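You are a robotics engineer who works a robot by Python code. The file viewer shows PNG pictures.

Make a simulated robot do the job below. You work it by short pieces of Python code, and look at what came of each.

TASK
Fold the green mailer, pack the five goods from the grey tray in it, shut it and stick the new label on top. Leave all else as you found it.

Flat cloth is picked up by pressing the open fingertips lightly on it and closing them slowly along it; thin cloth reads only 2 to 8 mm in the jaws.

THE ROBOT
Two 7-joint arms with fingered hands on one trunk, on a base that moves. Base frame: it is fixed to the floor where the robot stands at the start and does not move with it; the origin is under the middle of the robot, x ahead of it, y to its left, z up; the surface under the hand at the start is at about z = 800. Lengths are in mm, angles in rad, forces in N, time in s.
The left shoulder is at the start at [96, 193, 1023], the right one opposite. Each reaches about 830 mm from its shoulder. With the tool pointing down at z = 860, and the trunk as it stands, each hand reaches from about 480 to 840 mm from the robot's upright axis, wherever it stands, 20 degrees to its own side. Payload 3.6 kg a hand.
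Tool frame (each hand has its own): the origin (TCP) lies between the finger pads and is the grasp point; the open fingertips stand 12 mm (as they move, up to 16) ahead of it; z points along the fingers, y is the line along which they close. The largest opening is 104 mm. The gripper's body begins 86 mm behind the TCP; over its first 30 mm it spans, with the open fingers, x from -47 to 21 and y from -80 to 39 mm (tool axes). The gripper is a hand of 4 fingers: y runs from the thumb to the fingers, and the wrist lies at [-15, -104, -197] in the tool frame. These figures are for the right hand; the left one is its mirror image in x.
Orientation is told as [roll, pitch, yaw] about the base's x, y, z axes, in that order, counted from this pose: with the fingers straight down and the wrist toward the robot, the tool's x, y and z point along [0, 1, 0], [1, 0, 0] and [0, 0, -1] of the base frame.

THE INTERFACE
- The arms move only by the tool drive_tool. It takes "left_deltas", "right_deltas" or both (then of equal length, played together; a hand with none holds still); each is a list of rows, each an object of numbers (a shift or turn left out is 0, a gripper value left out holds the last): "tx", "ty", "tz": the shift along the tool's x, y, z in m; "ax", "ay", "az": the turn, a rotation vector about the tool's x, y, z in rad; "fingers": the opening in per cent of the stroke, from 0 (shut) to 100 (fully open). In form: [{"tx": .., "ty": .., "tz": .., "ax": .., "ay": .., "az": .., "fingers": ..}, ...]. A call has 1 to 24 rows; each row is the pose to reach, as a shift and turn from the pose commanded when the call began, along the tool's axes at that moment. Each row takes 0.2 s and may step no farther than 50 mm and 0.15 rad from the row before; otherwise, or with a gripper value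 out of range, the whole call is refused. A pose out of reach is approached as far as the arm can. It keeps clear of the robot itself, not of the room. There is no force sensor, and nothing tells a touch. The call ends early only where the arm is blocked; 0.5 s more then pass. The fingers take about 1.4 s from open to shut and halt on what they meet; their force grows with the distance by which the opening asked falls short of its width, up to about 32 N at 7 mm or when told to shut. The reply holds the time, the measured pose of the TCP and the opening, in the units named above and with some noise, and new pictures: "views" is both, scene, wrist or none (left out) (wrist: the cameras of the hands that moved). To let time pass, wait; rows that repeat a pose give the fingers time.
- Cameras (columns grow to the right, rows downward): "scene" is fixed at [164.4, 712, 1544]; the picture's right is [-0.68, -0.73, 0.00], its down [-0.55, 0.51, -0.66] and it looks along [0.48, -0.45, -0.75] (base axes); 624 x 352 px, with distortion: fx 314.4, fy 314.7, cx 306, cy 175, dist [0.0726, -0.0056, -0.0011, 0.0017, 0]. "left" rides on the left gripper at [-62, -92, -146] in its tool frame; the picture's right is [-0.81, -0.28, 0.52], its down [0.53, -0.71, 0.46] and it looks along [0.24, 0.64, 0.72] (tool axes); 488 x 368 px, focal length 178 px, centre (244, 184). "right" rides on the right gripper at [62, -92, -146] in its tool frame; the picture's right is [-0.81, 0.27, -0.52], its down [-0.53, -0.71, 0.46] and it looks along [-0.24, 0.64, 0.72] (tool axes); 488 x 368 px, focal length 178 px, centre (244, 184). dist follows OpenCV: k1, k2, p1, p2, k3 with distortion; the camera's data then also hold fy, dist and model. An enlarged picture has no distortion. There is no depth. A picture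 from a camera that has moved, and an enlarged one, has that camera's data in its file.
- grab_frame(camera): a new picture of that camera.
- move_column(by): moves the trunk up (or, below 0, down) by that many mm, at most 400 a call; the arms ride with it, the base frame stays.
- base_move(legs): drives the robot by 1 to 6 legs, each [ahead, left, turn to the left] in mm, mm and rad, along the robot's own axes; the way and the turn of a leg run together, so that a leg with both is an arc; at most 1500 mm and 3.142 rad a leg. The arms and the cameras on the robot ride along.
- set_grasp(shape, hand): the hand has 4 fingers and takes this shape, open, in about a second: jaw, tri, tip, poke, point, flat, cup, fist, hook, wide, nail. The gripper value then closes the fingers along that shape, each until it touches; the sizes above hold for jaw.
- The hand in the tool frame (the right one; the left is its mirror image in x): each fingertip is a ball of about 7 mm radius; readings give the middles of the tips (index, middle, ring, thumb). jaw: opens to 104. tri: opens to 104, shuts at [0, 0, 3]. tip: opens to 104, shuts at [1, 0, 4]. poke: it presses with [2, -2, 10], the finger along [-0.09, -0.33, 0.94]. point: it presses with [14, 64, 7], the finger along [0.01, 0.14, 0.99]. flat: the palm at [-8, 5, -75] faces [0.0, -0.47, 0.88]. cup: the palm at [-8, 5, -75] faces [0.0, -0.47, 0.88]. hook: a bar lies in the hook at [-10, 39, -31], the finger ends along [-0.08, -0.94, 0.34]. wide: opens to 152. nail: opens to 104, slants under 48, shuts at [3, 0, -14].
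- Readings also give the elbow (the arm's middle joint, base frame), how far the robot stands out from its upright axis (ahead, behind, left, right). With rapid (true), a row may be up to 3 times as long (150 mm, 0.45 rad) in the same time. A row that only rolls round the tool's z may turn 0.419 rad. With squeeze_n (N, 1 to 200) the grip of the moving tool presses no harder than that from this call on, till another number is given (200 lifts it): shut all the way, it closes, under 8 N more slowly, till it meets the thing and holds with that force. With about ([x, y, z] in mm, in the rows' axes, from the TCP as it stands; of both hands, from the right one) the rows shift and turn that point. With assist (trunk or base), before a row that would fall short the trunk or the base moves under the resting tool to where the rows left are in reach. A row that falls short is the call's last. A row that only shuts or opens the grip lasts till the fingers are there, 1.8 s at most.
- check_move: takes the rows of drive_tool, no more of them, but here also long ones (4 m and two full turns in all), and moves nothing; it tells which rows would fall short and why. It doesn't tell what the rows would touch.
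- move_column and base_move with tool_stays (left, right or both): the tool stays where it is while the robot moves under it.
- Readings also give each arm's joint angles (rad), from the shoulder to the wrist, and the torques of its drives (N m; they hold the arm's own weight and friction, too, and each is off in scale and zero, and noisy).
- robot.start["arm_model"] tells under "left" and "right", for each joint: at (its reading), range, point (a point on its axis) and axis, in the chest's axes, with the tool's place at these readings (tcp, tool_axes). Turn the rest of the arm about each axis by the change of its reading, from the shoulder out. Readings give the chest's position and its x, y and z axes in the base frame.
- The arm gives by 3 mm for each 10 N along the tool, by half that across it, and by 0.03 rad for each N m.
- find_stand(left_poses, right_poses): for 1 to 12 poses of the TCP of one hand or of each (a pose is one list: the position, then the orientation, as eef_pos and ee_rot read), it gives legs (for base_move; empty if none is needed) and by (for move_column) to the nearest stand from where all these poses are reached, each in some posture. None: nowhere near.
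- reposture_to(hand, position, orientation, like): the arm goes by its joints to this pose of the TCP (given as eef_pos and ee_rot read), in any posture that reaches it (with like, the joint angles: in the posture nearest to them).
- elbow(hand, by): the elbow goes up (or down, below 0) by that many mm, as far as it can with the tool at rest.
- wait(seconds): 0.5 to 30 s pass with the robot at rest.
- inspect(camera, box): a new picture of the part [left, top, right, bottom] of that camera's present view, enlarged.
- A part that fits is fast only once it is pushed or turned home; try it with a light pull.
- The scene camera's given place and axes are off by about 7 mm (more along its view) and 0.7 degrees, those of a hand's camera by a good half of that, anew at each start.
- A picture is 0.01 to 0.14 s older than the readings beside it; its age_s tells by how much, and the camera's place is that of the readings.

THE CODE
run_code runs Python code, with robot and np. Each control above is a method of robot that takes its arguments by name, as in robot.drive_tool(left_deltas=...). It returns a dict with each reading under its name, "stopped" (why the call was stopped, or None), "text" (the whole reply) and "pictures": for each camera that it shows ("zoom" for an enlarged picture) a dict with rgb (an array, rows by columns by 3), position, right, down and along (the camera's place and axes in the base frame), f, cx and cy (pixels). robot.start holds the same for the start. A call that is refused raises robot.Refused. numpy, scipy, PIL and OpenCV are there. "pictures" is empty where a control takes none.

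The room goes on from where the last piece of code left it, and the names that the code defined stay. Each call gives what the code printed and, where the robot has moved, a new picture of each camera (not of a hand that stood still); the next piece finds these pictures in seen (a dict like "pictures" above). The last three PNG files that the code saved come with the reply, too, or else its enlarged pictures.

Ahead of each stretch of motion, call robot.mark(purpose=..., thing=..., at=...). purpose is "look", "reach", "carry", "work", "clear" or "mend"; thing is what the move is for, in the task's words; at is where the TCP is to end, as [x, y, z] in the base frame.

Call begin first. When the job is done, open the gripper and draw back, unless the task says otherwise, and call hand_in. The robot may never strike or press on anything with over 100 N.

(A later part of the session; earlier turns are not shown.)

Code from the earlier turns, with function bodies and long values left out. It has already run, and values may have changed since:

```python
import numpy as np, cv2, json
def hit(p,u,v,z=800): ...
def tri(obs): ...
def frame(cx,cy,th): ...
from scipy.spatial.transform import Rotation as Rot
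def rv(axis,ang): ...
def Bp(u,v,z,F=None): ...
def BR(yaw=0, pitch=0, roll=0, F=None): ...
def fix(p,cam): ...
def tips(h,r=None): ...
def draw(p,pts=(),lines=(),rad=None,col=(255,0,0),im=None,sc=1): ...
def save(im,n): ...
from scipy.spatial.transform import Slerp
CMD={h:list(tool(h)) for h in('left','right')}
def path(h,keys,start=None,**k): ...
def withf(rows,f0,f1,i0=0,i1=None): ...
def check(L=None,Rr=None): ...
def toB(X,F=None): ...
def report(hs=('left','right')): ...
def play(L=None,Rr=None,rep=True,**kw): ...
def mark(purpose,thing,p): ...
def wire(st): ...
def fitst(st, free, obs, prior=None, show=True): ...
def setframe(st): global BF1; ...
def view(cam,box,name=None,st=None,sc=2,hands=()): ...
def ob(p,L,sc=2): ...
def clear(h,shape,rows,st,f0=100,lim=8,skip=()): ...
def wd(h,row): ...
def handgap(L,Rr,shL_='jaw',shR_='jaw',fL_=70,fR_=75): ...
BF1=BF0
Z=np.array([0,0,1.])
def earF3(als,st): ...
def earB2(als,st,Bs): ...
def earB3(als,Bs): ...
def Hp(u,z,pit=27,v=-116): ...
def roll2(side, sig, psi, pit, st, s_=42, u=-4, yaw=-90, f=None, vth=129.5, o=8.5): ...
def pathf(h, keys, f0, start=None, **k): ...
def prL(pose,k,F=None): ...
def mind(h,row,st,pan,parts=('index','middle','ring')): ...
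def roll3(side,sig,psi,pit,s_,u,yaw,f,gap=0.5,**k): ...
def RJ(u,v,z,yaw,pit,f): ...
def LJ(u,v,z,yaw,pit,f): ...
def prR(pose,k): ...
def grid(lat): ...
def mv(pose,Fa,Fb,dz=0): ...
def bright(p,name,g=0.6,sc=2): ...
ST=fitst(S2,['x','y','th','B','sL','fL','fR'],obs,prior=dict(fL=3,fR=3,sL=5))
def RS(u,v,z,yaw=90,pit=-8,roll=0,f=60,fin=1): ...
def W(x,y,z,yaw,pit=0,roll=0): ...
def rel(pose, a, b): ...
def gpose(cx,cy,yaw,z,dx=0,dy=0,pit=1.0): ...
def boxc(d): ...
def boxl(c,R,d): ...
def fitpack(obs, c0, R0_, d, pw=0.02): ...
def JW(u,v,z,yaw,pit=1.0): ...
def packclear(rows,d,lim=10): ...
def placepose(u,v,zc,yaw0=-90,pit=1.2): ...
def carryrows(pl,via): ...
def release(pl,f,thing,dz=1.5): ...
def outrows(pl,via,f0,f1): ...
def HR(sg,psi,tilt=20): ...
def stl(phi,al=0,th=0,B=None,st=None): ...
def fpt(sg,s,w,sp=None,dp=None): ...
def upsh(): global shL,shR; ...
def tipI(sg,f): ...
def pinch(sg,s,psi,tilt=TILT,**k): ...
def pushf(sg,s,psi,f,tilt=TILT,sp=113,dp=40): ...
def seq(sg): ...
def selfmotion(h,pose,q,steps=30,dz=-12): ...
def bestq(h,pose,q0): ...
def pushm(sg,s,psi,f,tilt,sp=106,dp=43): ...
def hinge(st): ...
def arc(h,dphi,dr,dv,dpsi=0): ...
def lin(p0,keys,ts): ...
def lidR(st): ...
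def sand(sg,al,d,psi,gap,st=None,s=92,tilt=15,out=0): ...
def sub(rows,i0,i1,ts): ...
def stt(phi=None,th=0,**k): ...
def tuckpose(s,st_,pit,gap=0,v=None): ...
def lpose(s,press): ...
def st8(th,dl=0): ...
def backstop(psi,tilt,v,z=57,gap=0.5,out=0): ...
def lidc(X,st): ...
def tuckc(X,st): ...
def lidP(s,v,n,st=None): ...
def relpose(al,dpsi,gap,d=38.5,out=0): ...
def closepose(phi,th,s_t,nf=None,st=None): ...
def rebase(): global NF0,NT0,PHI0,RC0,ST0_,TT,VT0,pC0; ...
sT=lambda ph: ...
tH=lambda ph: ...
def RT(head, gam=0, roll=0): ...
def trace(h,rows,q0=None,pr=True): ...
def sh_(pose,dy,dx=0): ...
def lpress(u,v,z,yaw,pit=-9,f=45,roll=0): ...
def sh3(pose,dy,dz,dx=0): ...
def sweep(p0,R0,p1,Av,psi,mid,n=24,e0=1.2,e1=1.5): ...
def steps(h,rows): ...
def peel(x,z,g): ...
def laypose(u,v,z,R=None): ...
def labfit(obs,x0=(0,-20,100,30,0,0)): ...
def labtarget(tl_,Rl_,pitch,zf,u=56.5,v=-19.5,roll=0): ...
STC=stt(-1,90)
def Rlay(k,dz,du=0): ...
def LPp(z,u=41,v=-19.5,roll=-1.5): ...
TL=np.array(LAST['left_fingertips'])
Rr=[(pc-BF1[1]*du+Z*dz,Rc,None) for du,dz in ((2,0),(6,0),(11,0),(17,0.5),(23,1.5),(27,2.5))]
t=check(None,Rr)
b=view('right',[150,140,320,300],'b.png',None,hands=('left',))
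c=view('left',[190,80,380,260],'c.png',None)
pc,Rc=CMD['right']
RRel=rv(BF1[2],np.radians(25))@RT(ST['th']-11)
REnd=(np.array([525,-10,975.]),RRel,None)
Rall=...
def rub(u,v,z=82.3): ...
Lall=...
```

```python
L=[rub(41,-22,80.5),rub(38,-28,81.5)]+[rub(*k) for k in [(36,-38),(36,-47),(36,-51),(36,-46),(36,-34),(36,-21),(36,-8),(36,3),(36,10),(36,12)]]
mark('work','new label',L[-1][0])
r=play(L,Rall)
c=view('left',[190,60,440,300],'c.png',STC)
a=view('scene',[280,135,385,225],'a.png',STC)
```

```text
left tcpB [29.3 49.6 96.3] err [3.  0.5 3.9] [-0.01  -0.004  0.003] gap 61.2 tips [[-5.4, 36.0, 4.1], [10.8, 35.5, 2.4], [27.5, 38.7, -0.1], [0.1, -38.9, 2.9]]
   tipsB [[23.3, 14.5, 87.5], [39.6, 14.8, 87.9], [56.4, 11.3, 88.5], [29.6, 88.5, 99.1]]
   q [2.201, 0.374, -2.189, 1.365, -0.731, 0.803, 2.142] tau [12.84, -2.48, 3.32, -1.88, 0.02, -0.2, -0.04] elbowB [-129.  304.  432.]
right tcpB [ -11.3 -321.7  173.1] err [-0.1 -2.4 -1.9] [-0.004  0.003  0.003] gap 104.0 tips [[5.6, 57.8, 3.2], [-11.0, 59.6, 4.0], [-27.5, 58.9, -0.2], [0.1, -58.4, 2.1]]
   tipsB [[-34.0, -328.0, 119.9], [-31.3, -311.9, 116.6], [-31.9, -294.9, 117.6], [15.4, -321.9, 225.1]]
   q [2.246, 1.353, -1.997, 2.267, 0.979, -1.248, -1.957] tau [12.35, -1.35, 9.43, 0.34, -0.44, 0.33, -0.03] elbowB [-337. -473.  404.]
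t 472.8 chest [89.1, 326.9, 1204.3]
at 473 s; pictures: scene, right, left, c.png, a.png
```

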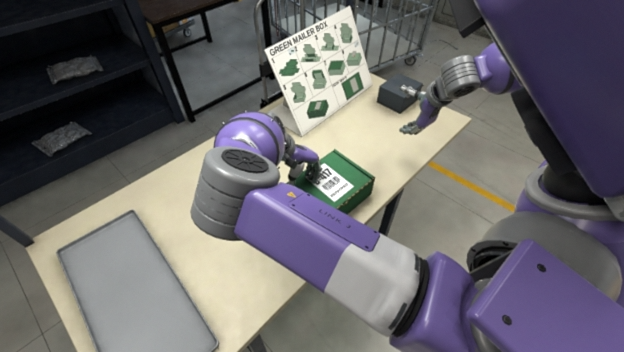

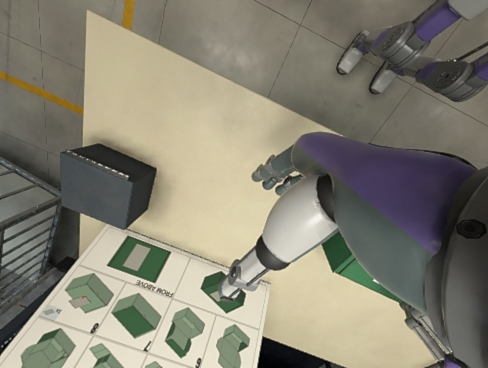

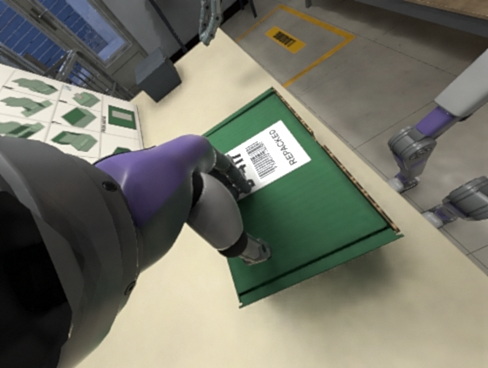

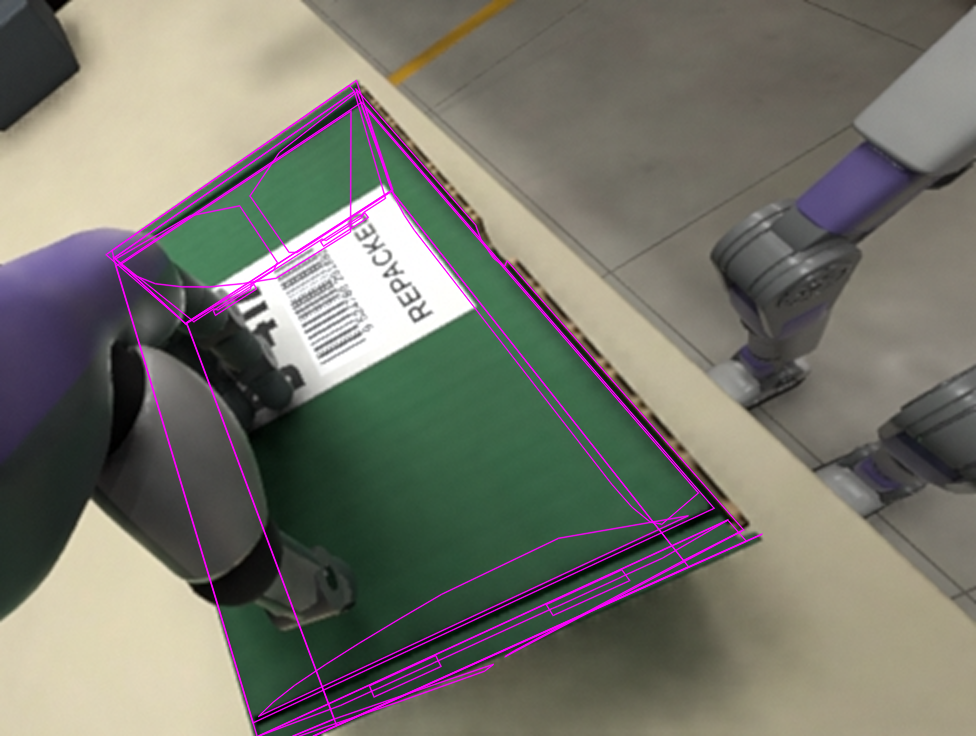

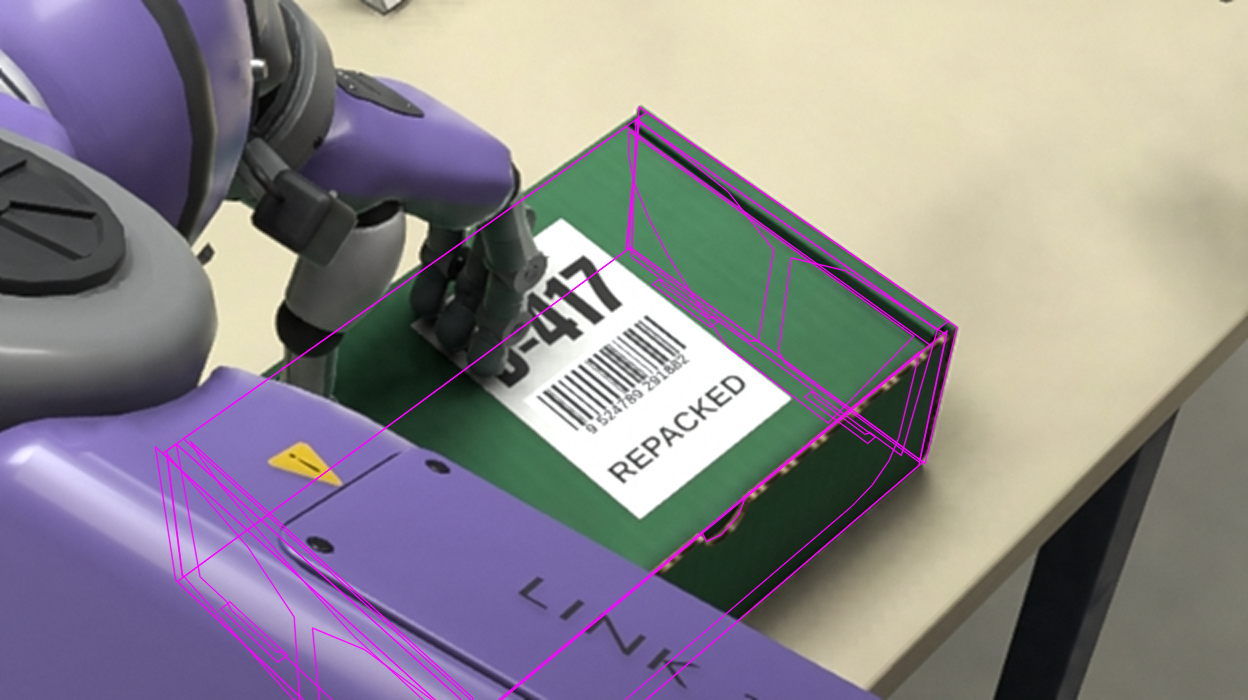

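```python
pts=[(29,9),(17,8),(5,8),(-1,5),(-1,-8),(-1,-22),(-1,-36),(-2,-47),(-9,-50),(-22,-50),(-33,-50),(-37,-46),(-37,-35),(-37,-22),(-37,-9),(-37,2),(-37,8)]
L=[rub(u,v,81.3) for u,v in pts]+[rub(-37,9,85),rub(-37,11,95),rub(-35,17,109),rub(-32,26,122)]
t=check(L);print(t);assert 'every row' in t
mark('work','new label',L[16][0])
r=play(L)
c=view('left',[170,80,420,320],'c.png',None)
a=view('scene',[280,135,385,225],'a.png',None)
```

```text
every row is in reach
left tcpB [-39.9  63.1 132. ] err [ 1.8 -0.   1. ] [ 0.002 -0.001 -0.001] gap 63.5 tips [[-6.0, 39.6, 4.0], [10.7, 38.0, 4.2], [26.5, 37.7, 0.0], [0.1, -38.9, 2.9]]
   tipsB [[-46.7, 24.6, 122.3], [-30.1, 26.2, 121.0], [-14.0, 25.8, 123.8], [-39.5, 101.9, 135.3]]
   q [2.409, 0.49, -2.295, 1.754, -0.785, 0.67, 2.314] tau [14.89, -1.6, 6.63, -3.2, 0.46, -0.17, -0.09] elbowB [-149.  336.  485.]
t 477.5 chest [90.0, 327.2, 1204.9]
at 478 s; pictures: scene, left, c.png, a.png
```

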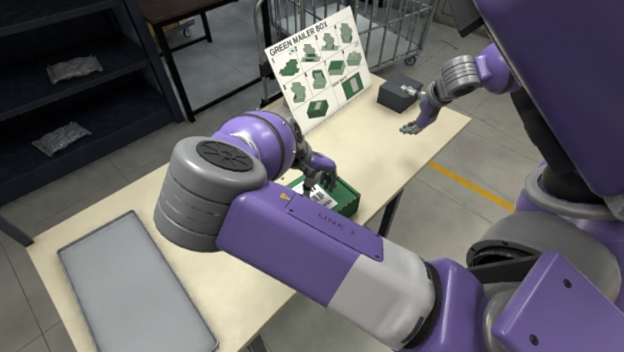

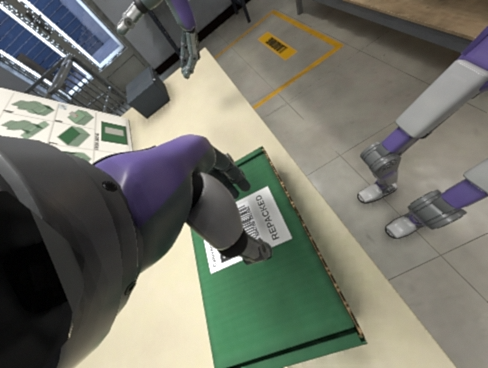

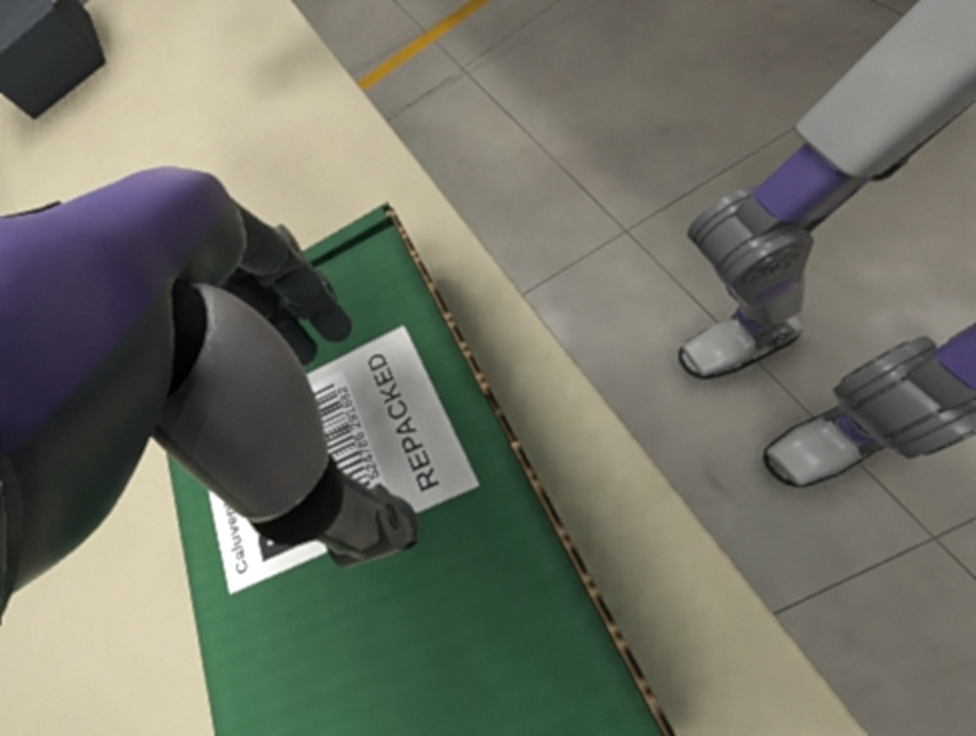

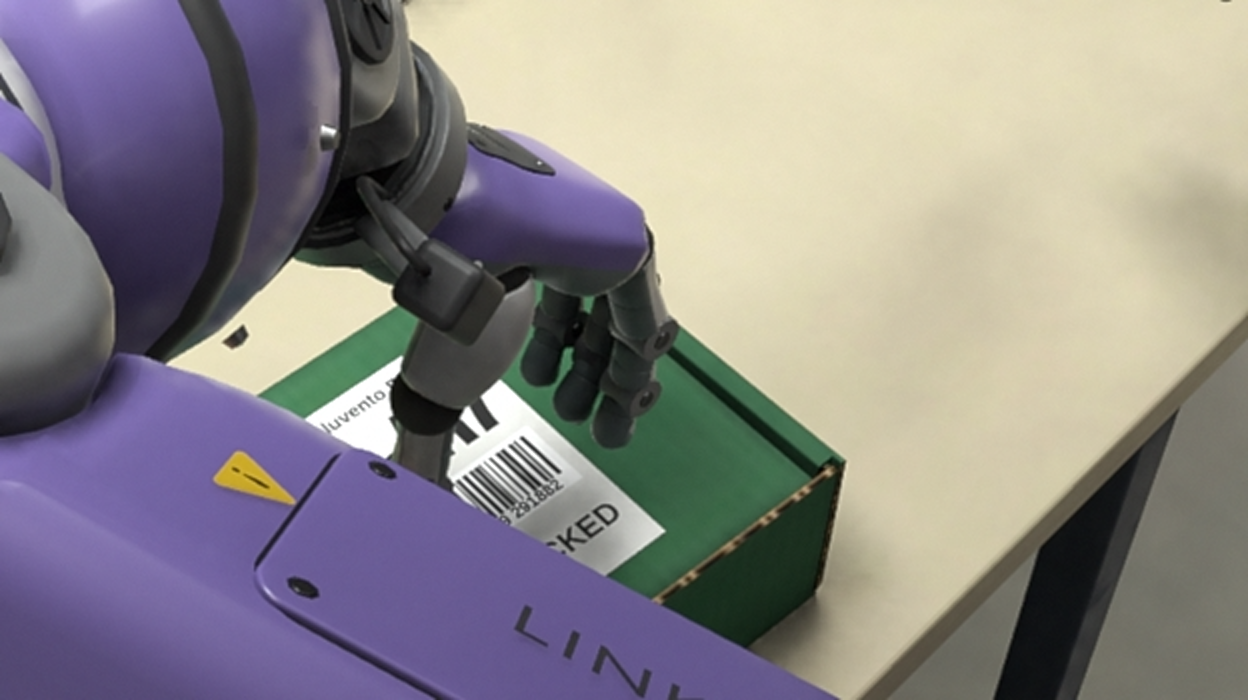

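```python
c2=view('left',[170,120,420,368],'b.png',None)
o=ob(c,[(388,203,'sR',-77.5,-199.3)])+ob(a,[(846,461,'sR',-77.5,-199.3),(817,593,'sR',-77.5,-120)])
full=fix(robot.grab_frame(camera='left')['pictures']['left'],'left')
o+=[(full,367,344,'sL',-77.5,199.3)]
s=fitst(STC,['x','y','th'],o)
F2=frame(s['x'],s['y'],np.radians(s['th']))
print([toB(hit(c,u/2,v/2,880),F2).round(1).tolist() for u,v in ((229,594),(479,485),(403,325))],toB(hit(a,665/2,533/2,880),F2).round(1))
print('L tips in box',toB(tips('left'),F2).round(1).tolist())
save(draw(c2,lines=wire(s),sc=2,col=(255,0,255)),'b.png');S3=s
```

```text
{'x': 528.1, 'y': 380.3, 'th': -2.6} res [0.7 1.  0.7 0.6]
[[56.1, 19.0, 80.0], [-58.4, 19.4, 80.0], [-58.1, -55.6, 80.0]] [-58.9 -54.5  80. ]
L tips in box [[-38.9, -48.5, 122.3], [-22.4, -46.0, 121.0], [-6.3, -45.6, 123.8], [-35.7, 29.1, 135.3]]
at 478 s; pictures: b.png
```

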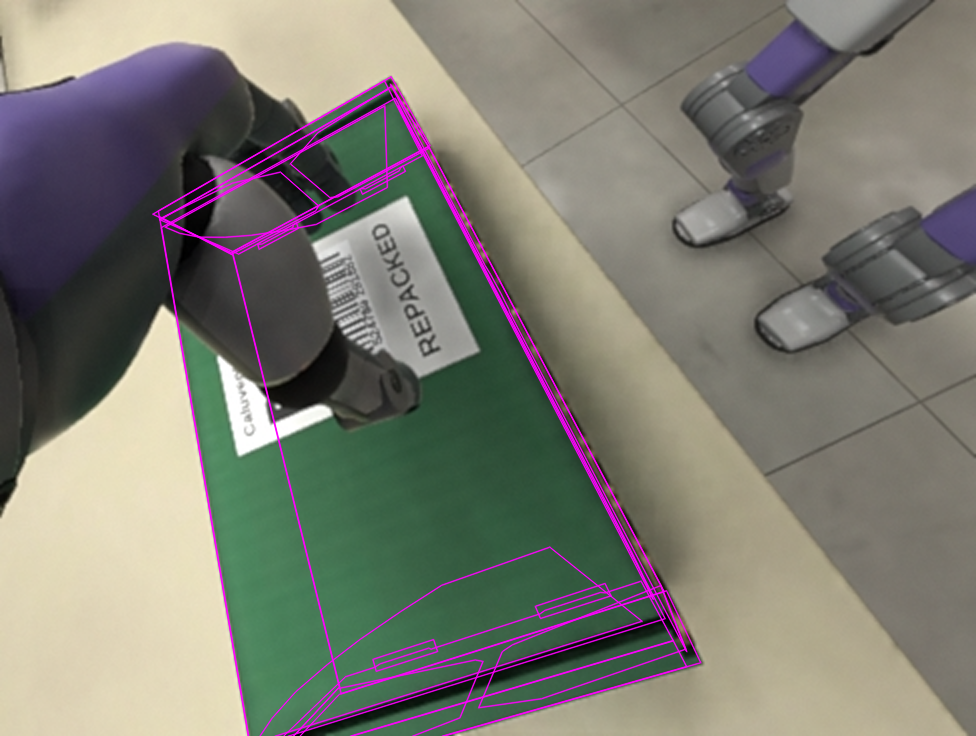

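```python
ST.update(x=S3['x'],y=S3['y'],th=S3['th']);setframe(ST);STC=stt(-1,90)
def tap(v,z,u=-28): return lpress(u-8,v,z,-90,-9,60,-5)[:2]+(None,)
L=[tap(-46,115,-25),tap(-46.5,102,-27),tap(-46.5,90),tap(-46.5,82),tap(-46.5,79.5),tap(-46.5,79.5),
   tap(-46,92),tap(-34,98),tap(-22.5,92),tap(-22,82),tap(-22,79.5),tap(-22,79.5),
   tap(-21.5,92),tap(-10,98),tap(2,92),tap(2.5,82),tap(2.5,79.5),tap(2.5,79.5),tap(2.5,91),tap(4,106)]
print([toB(x[0]+TL@x[1].T)[:3].round().astype(int).tolist() for x in (L[4],L[10],L[16])])
LEnd=(np.array([535,620,1010.]),BR(-80,-5,-12),None)
L2=withf(path('left',[(L[-1][0]+Z*50+BF1[2]*25,L[-1][1]),LEnd],start=L[-1],v=30,blend=35,e0=1,e1=2.5),60,100,1,5)
print(len(L2),wd('left',LEnd),clear('left','jaw',L2,STC,f0=60,lim=15),trace('left',L+L2,pr=False)[-1].round(2));t=check(L+L2);print(t);assert 'every row' in t
mark('work','new label',L[17][0])
r=play(L)
c=view('left',[190,100,420,320],'c.png',None)
```

```text
[[[-45, -46, 81], [-28, -48, 78], [-11, -48, 81]], [[-45, -21, 81], [-28, -23, 78], [-11, -23, 81]], [[-45, 3, 81], [-28, 1, 78], [-11, 1, 81]]]
10 511  [ 2.47  0.93 -2.28  1.32 -0.61  1.33  1.86]
every row is in reach
left tcpB [-36.8  40.8 115.4] err [ 0.8 -0.3 -0.7] [ 0.001 -0.     0.004] gap 63.9 tips [[-6.3, 37.8, 4.5], [10.6, 38.3, 3.7], [27.0, 39.4, 0.4], [0.1, -38.9, 2.9]]
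   tipsB [[-43.9, 4.2, 105.6], [-27.0, 3.6, 104.9], [-10.4, 2.1, 106.5], [-36.6, 79.7, 118.6]]
   q [2.313, 0.665, -2.203, 1.759, -0.918, 0.794, 2.236] tau [14.87, -2.12, 6.13, -2.4, 0.49, -0.03, -0.01] elbowB [-180.  306.  452.]
t 481.9 chest [88.6, 325.8, 1203.6]
at 482 s; pictures: scene, left, c.png
```

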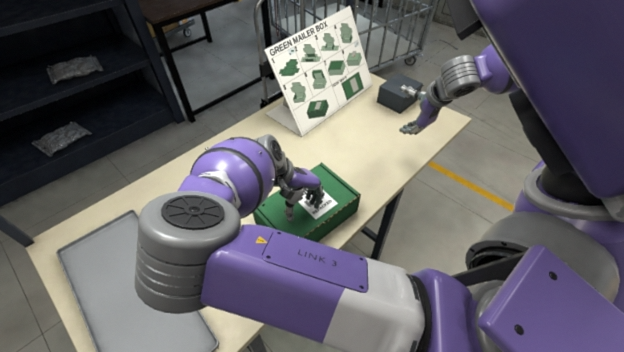

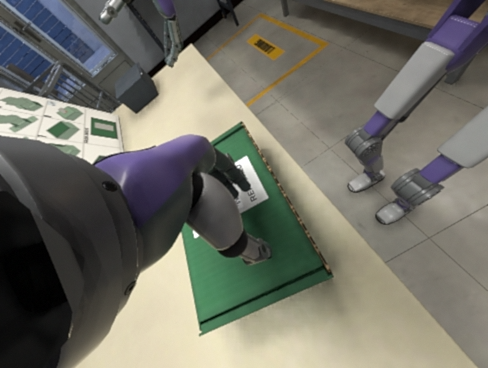

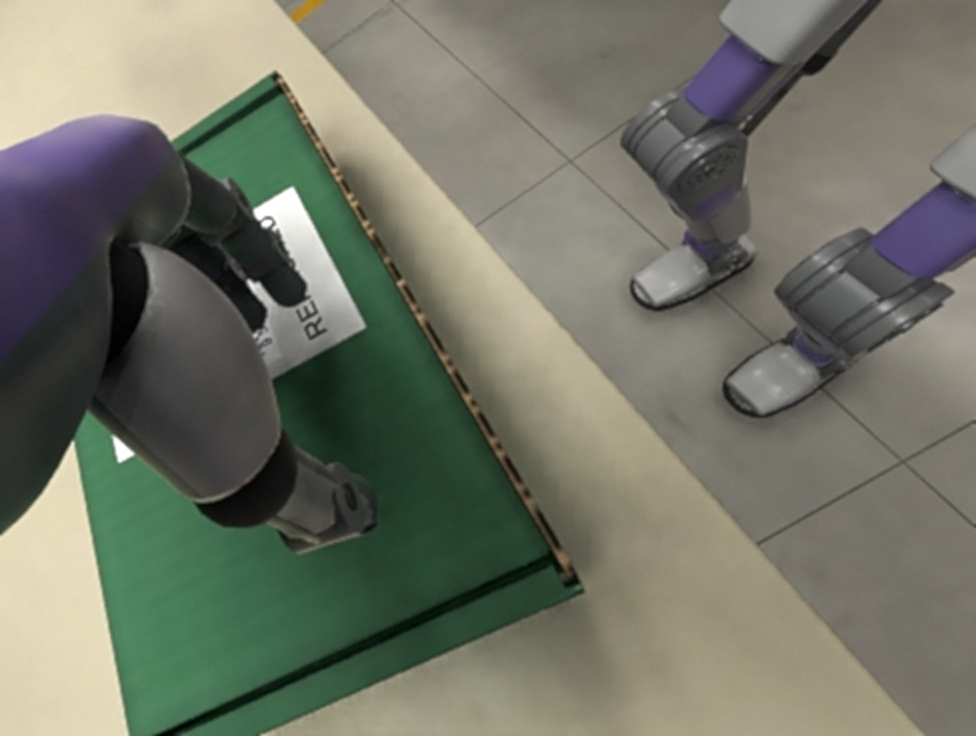

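```python
mark('clear','mailer',LEnd[0])
r=play(L2)
a=view('scene',[245,155,375,255],'a.png',None)
c=view('left',[170,60,350,220],'c.png',None)
b=view('right',[300,200,488,368],'b.png',None)
```

```text
left tcpB [ -3.8 239.8 210.9] err [ 0.2 -0.   0.9] [ 0.003 -0.006 -0.003] gap 95.4 tips [[-5.4, 59.0, 0.9], [10.7, 59.1, 4.4], [28.0, 59.8, 0.4], [-0.2, -59.5, 1.1]]
   tipsB [[-0.2, 180.9, 205.9], [14.6, 183.7, 199.3], [32.3, 185.7, 199.6], [-13.3, 298.4, 215.1]]
   q [2.423, 0.953, -2.18, 1.312, -0.672, 1.367, 1.894] tau [14.71, -5.39, 7.39, -2.49, 0.62, 0.2, -0.18] elbowB [-249.  368.  459.]
t 484.4 chest [91.2, 327.2, 1203.3]
at 486 s; pictures: scene, left, a.png, c.png, b.png
```

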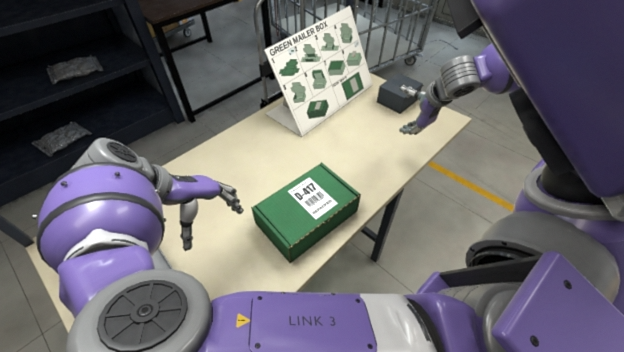

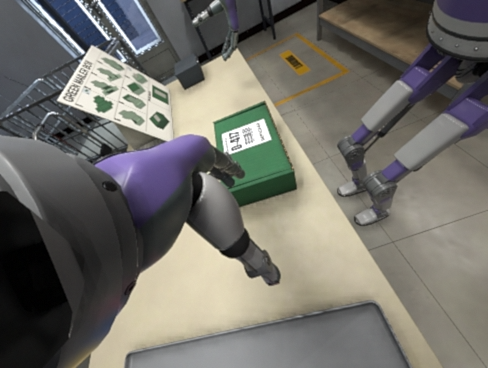

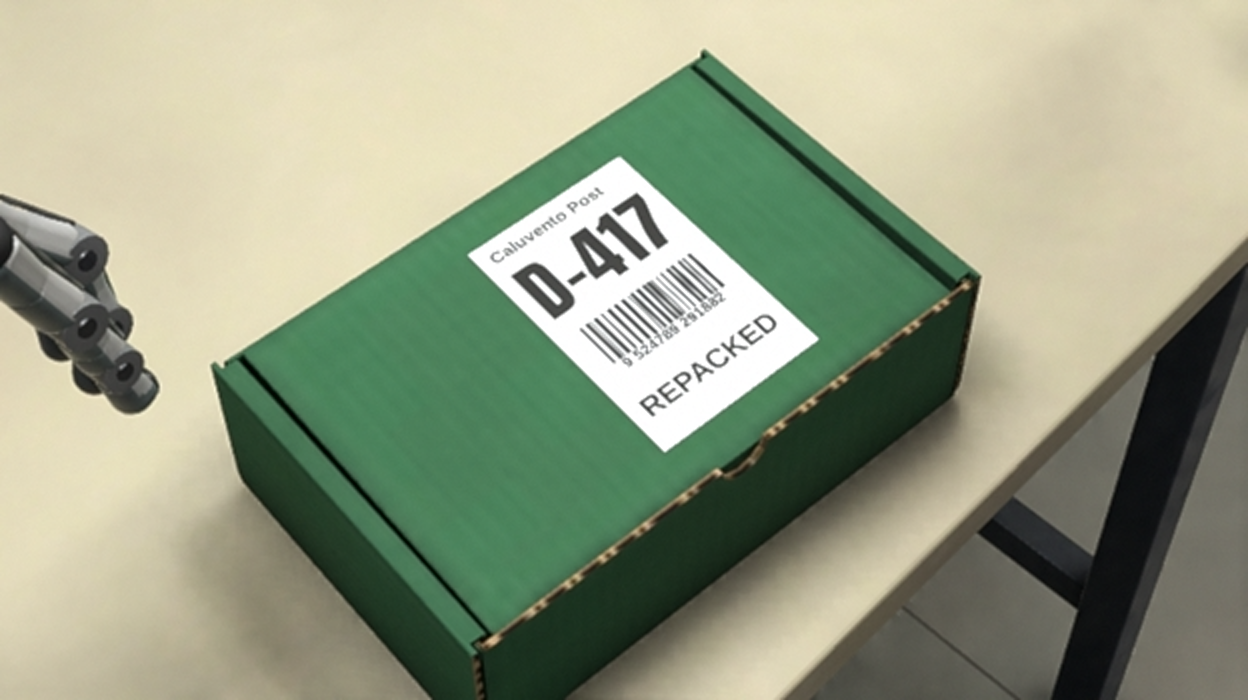

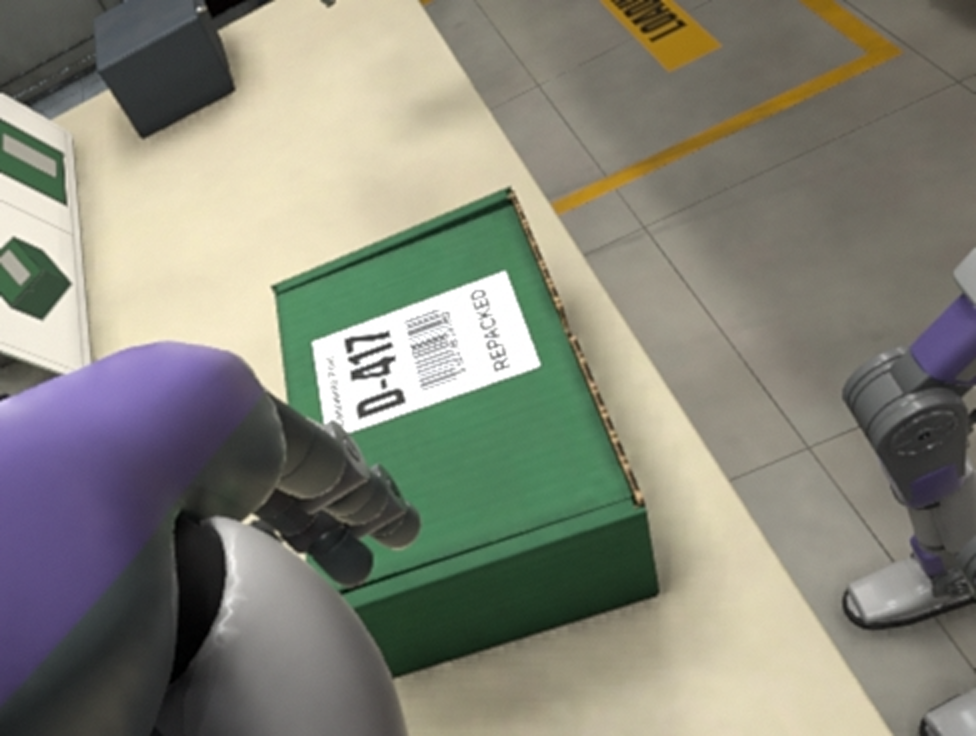

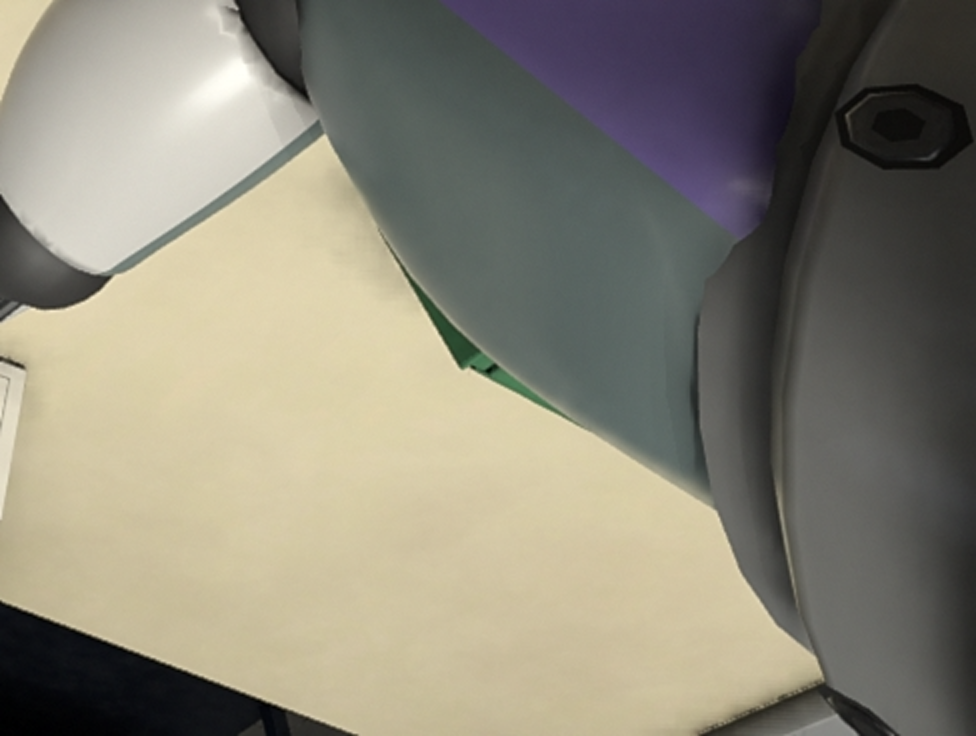

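```python
o=ob(a,[(703,48,'sR',77.5,-199.3),(981,275,'sR',-77.5,-199.3),(213,364,'sL',77.5,199.3),(474,657,'sL',-77.5,199.3)])+ob(c,[(273,287,'sR',77.5,-199.3),(510,186,'sR',-77.5,-199.3),(647,510,'sL',-77.5,199.3)])
s=fitst(STC,['x','y','th'],o);F3=frame(s['x'],s['y'],np.radians(s['th']))
for n,oo in (('farR',[(a,620,156),(c,311,340)]),('nearR',[(a,819,339),(c,507,270)]),('nearL',[(a,665,452),(c,540,366)])):
    X,e=tri([(p,u/2,v/2) for p,u,v in oo]);print(n,toB(X,F3).round(1),np.round(e,1))
print('farL',toB(hit(a,467/2,255/2,881),F3).round(1))
now=robot.grab_frame(camera='scene')['pictures']['scene']['rgb'];st0=robot.start['pictures']['scene']['rgb']
from PIL import Image
Image.fromarray(np.vstack([st0,now]).astype(np.uint8)).resize((1248,1408),Image.LANCZOS).save('a.png')
c=view('left',[100,280,440,368],'c.png',None)
```

```text
{'x': 527.7, 'y': 381.5, 'th': -2.5} res [1.8 2.  0.3 0.7 1.8 1.1 1.7]
farR [ 56.7 -58.1  81.5] [0.2 0.2]
nearR [-58.  -56.7  78.5] [0.7 0.7]
nearL [-57.1  18.4  77.2] [0.5 0.5]
farL [57.2 18.2 81. ]
at 490 s; pictures: a.png, c.png
```

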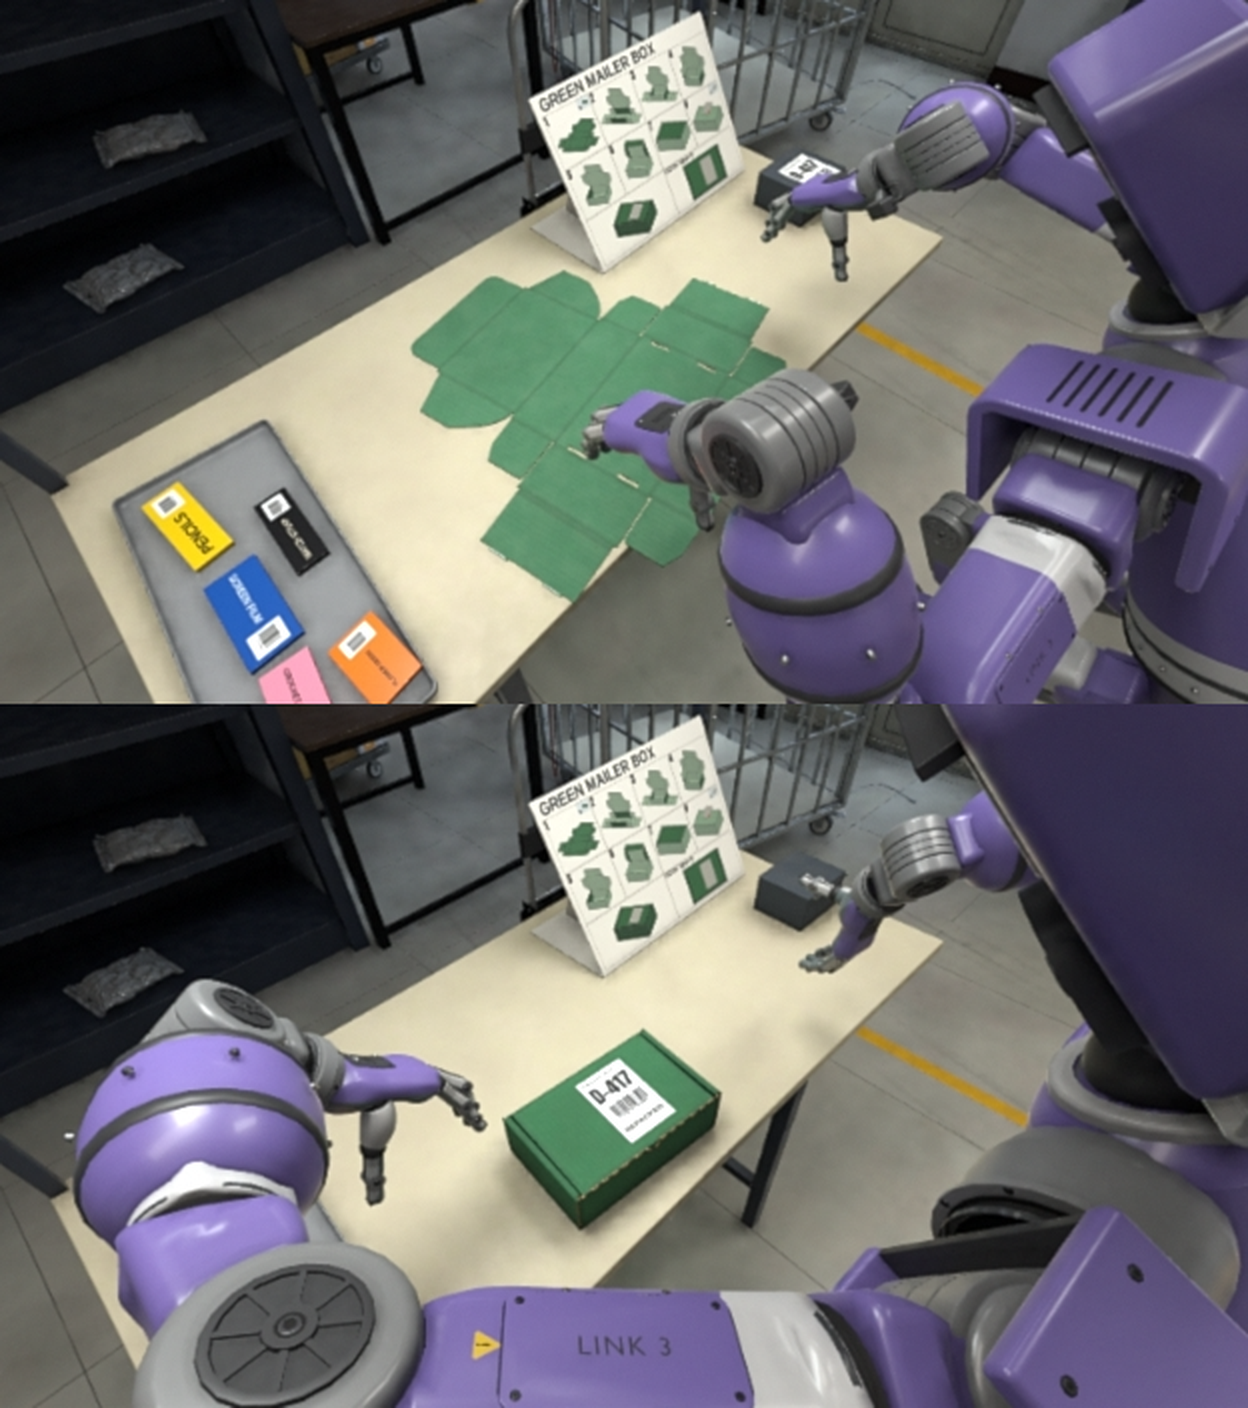

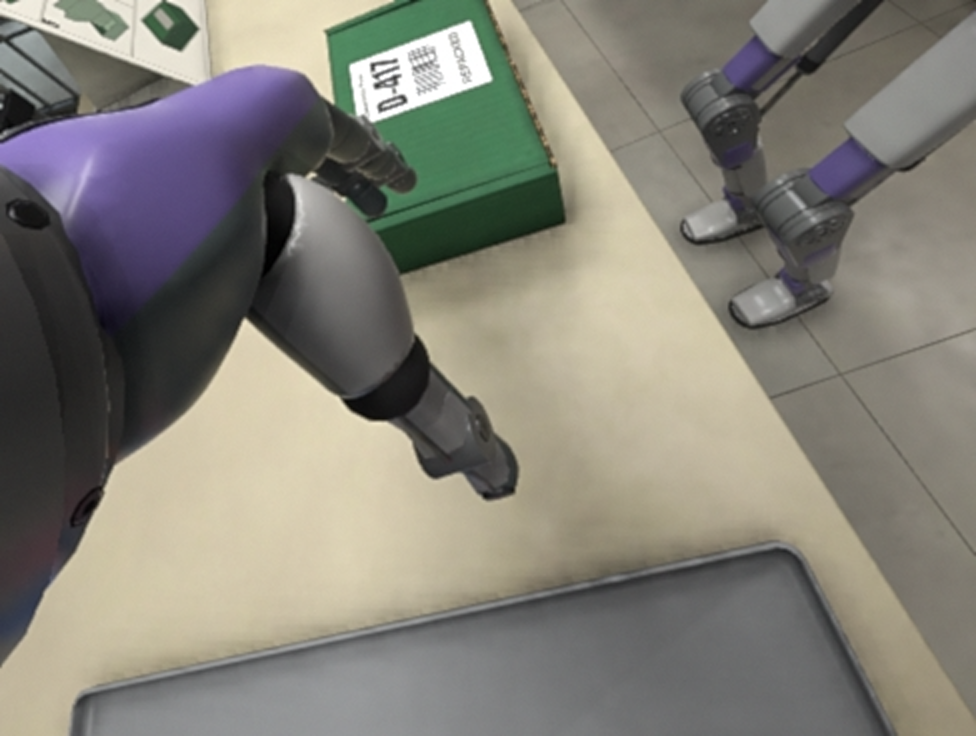

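Request:
hand_in()

```text
Handed in.
```

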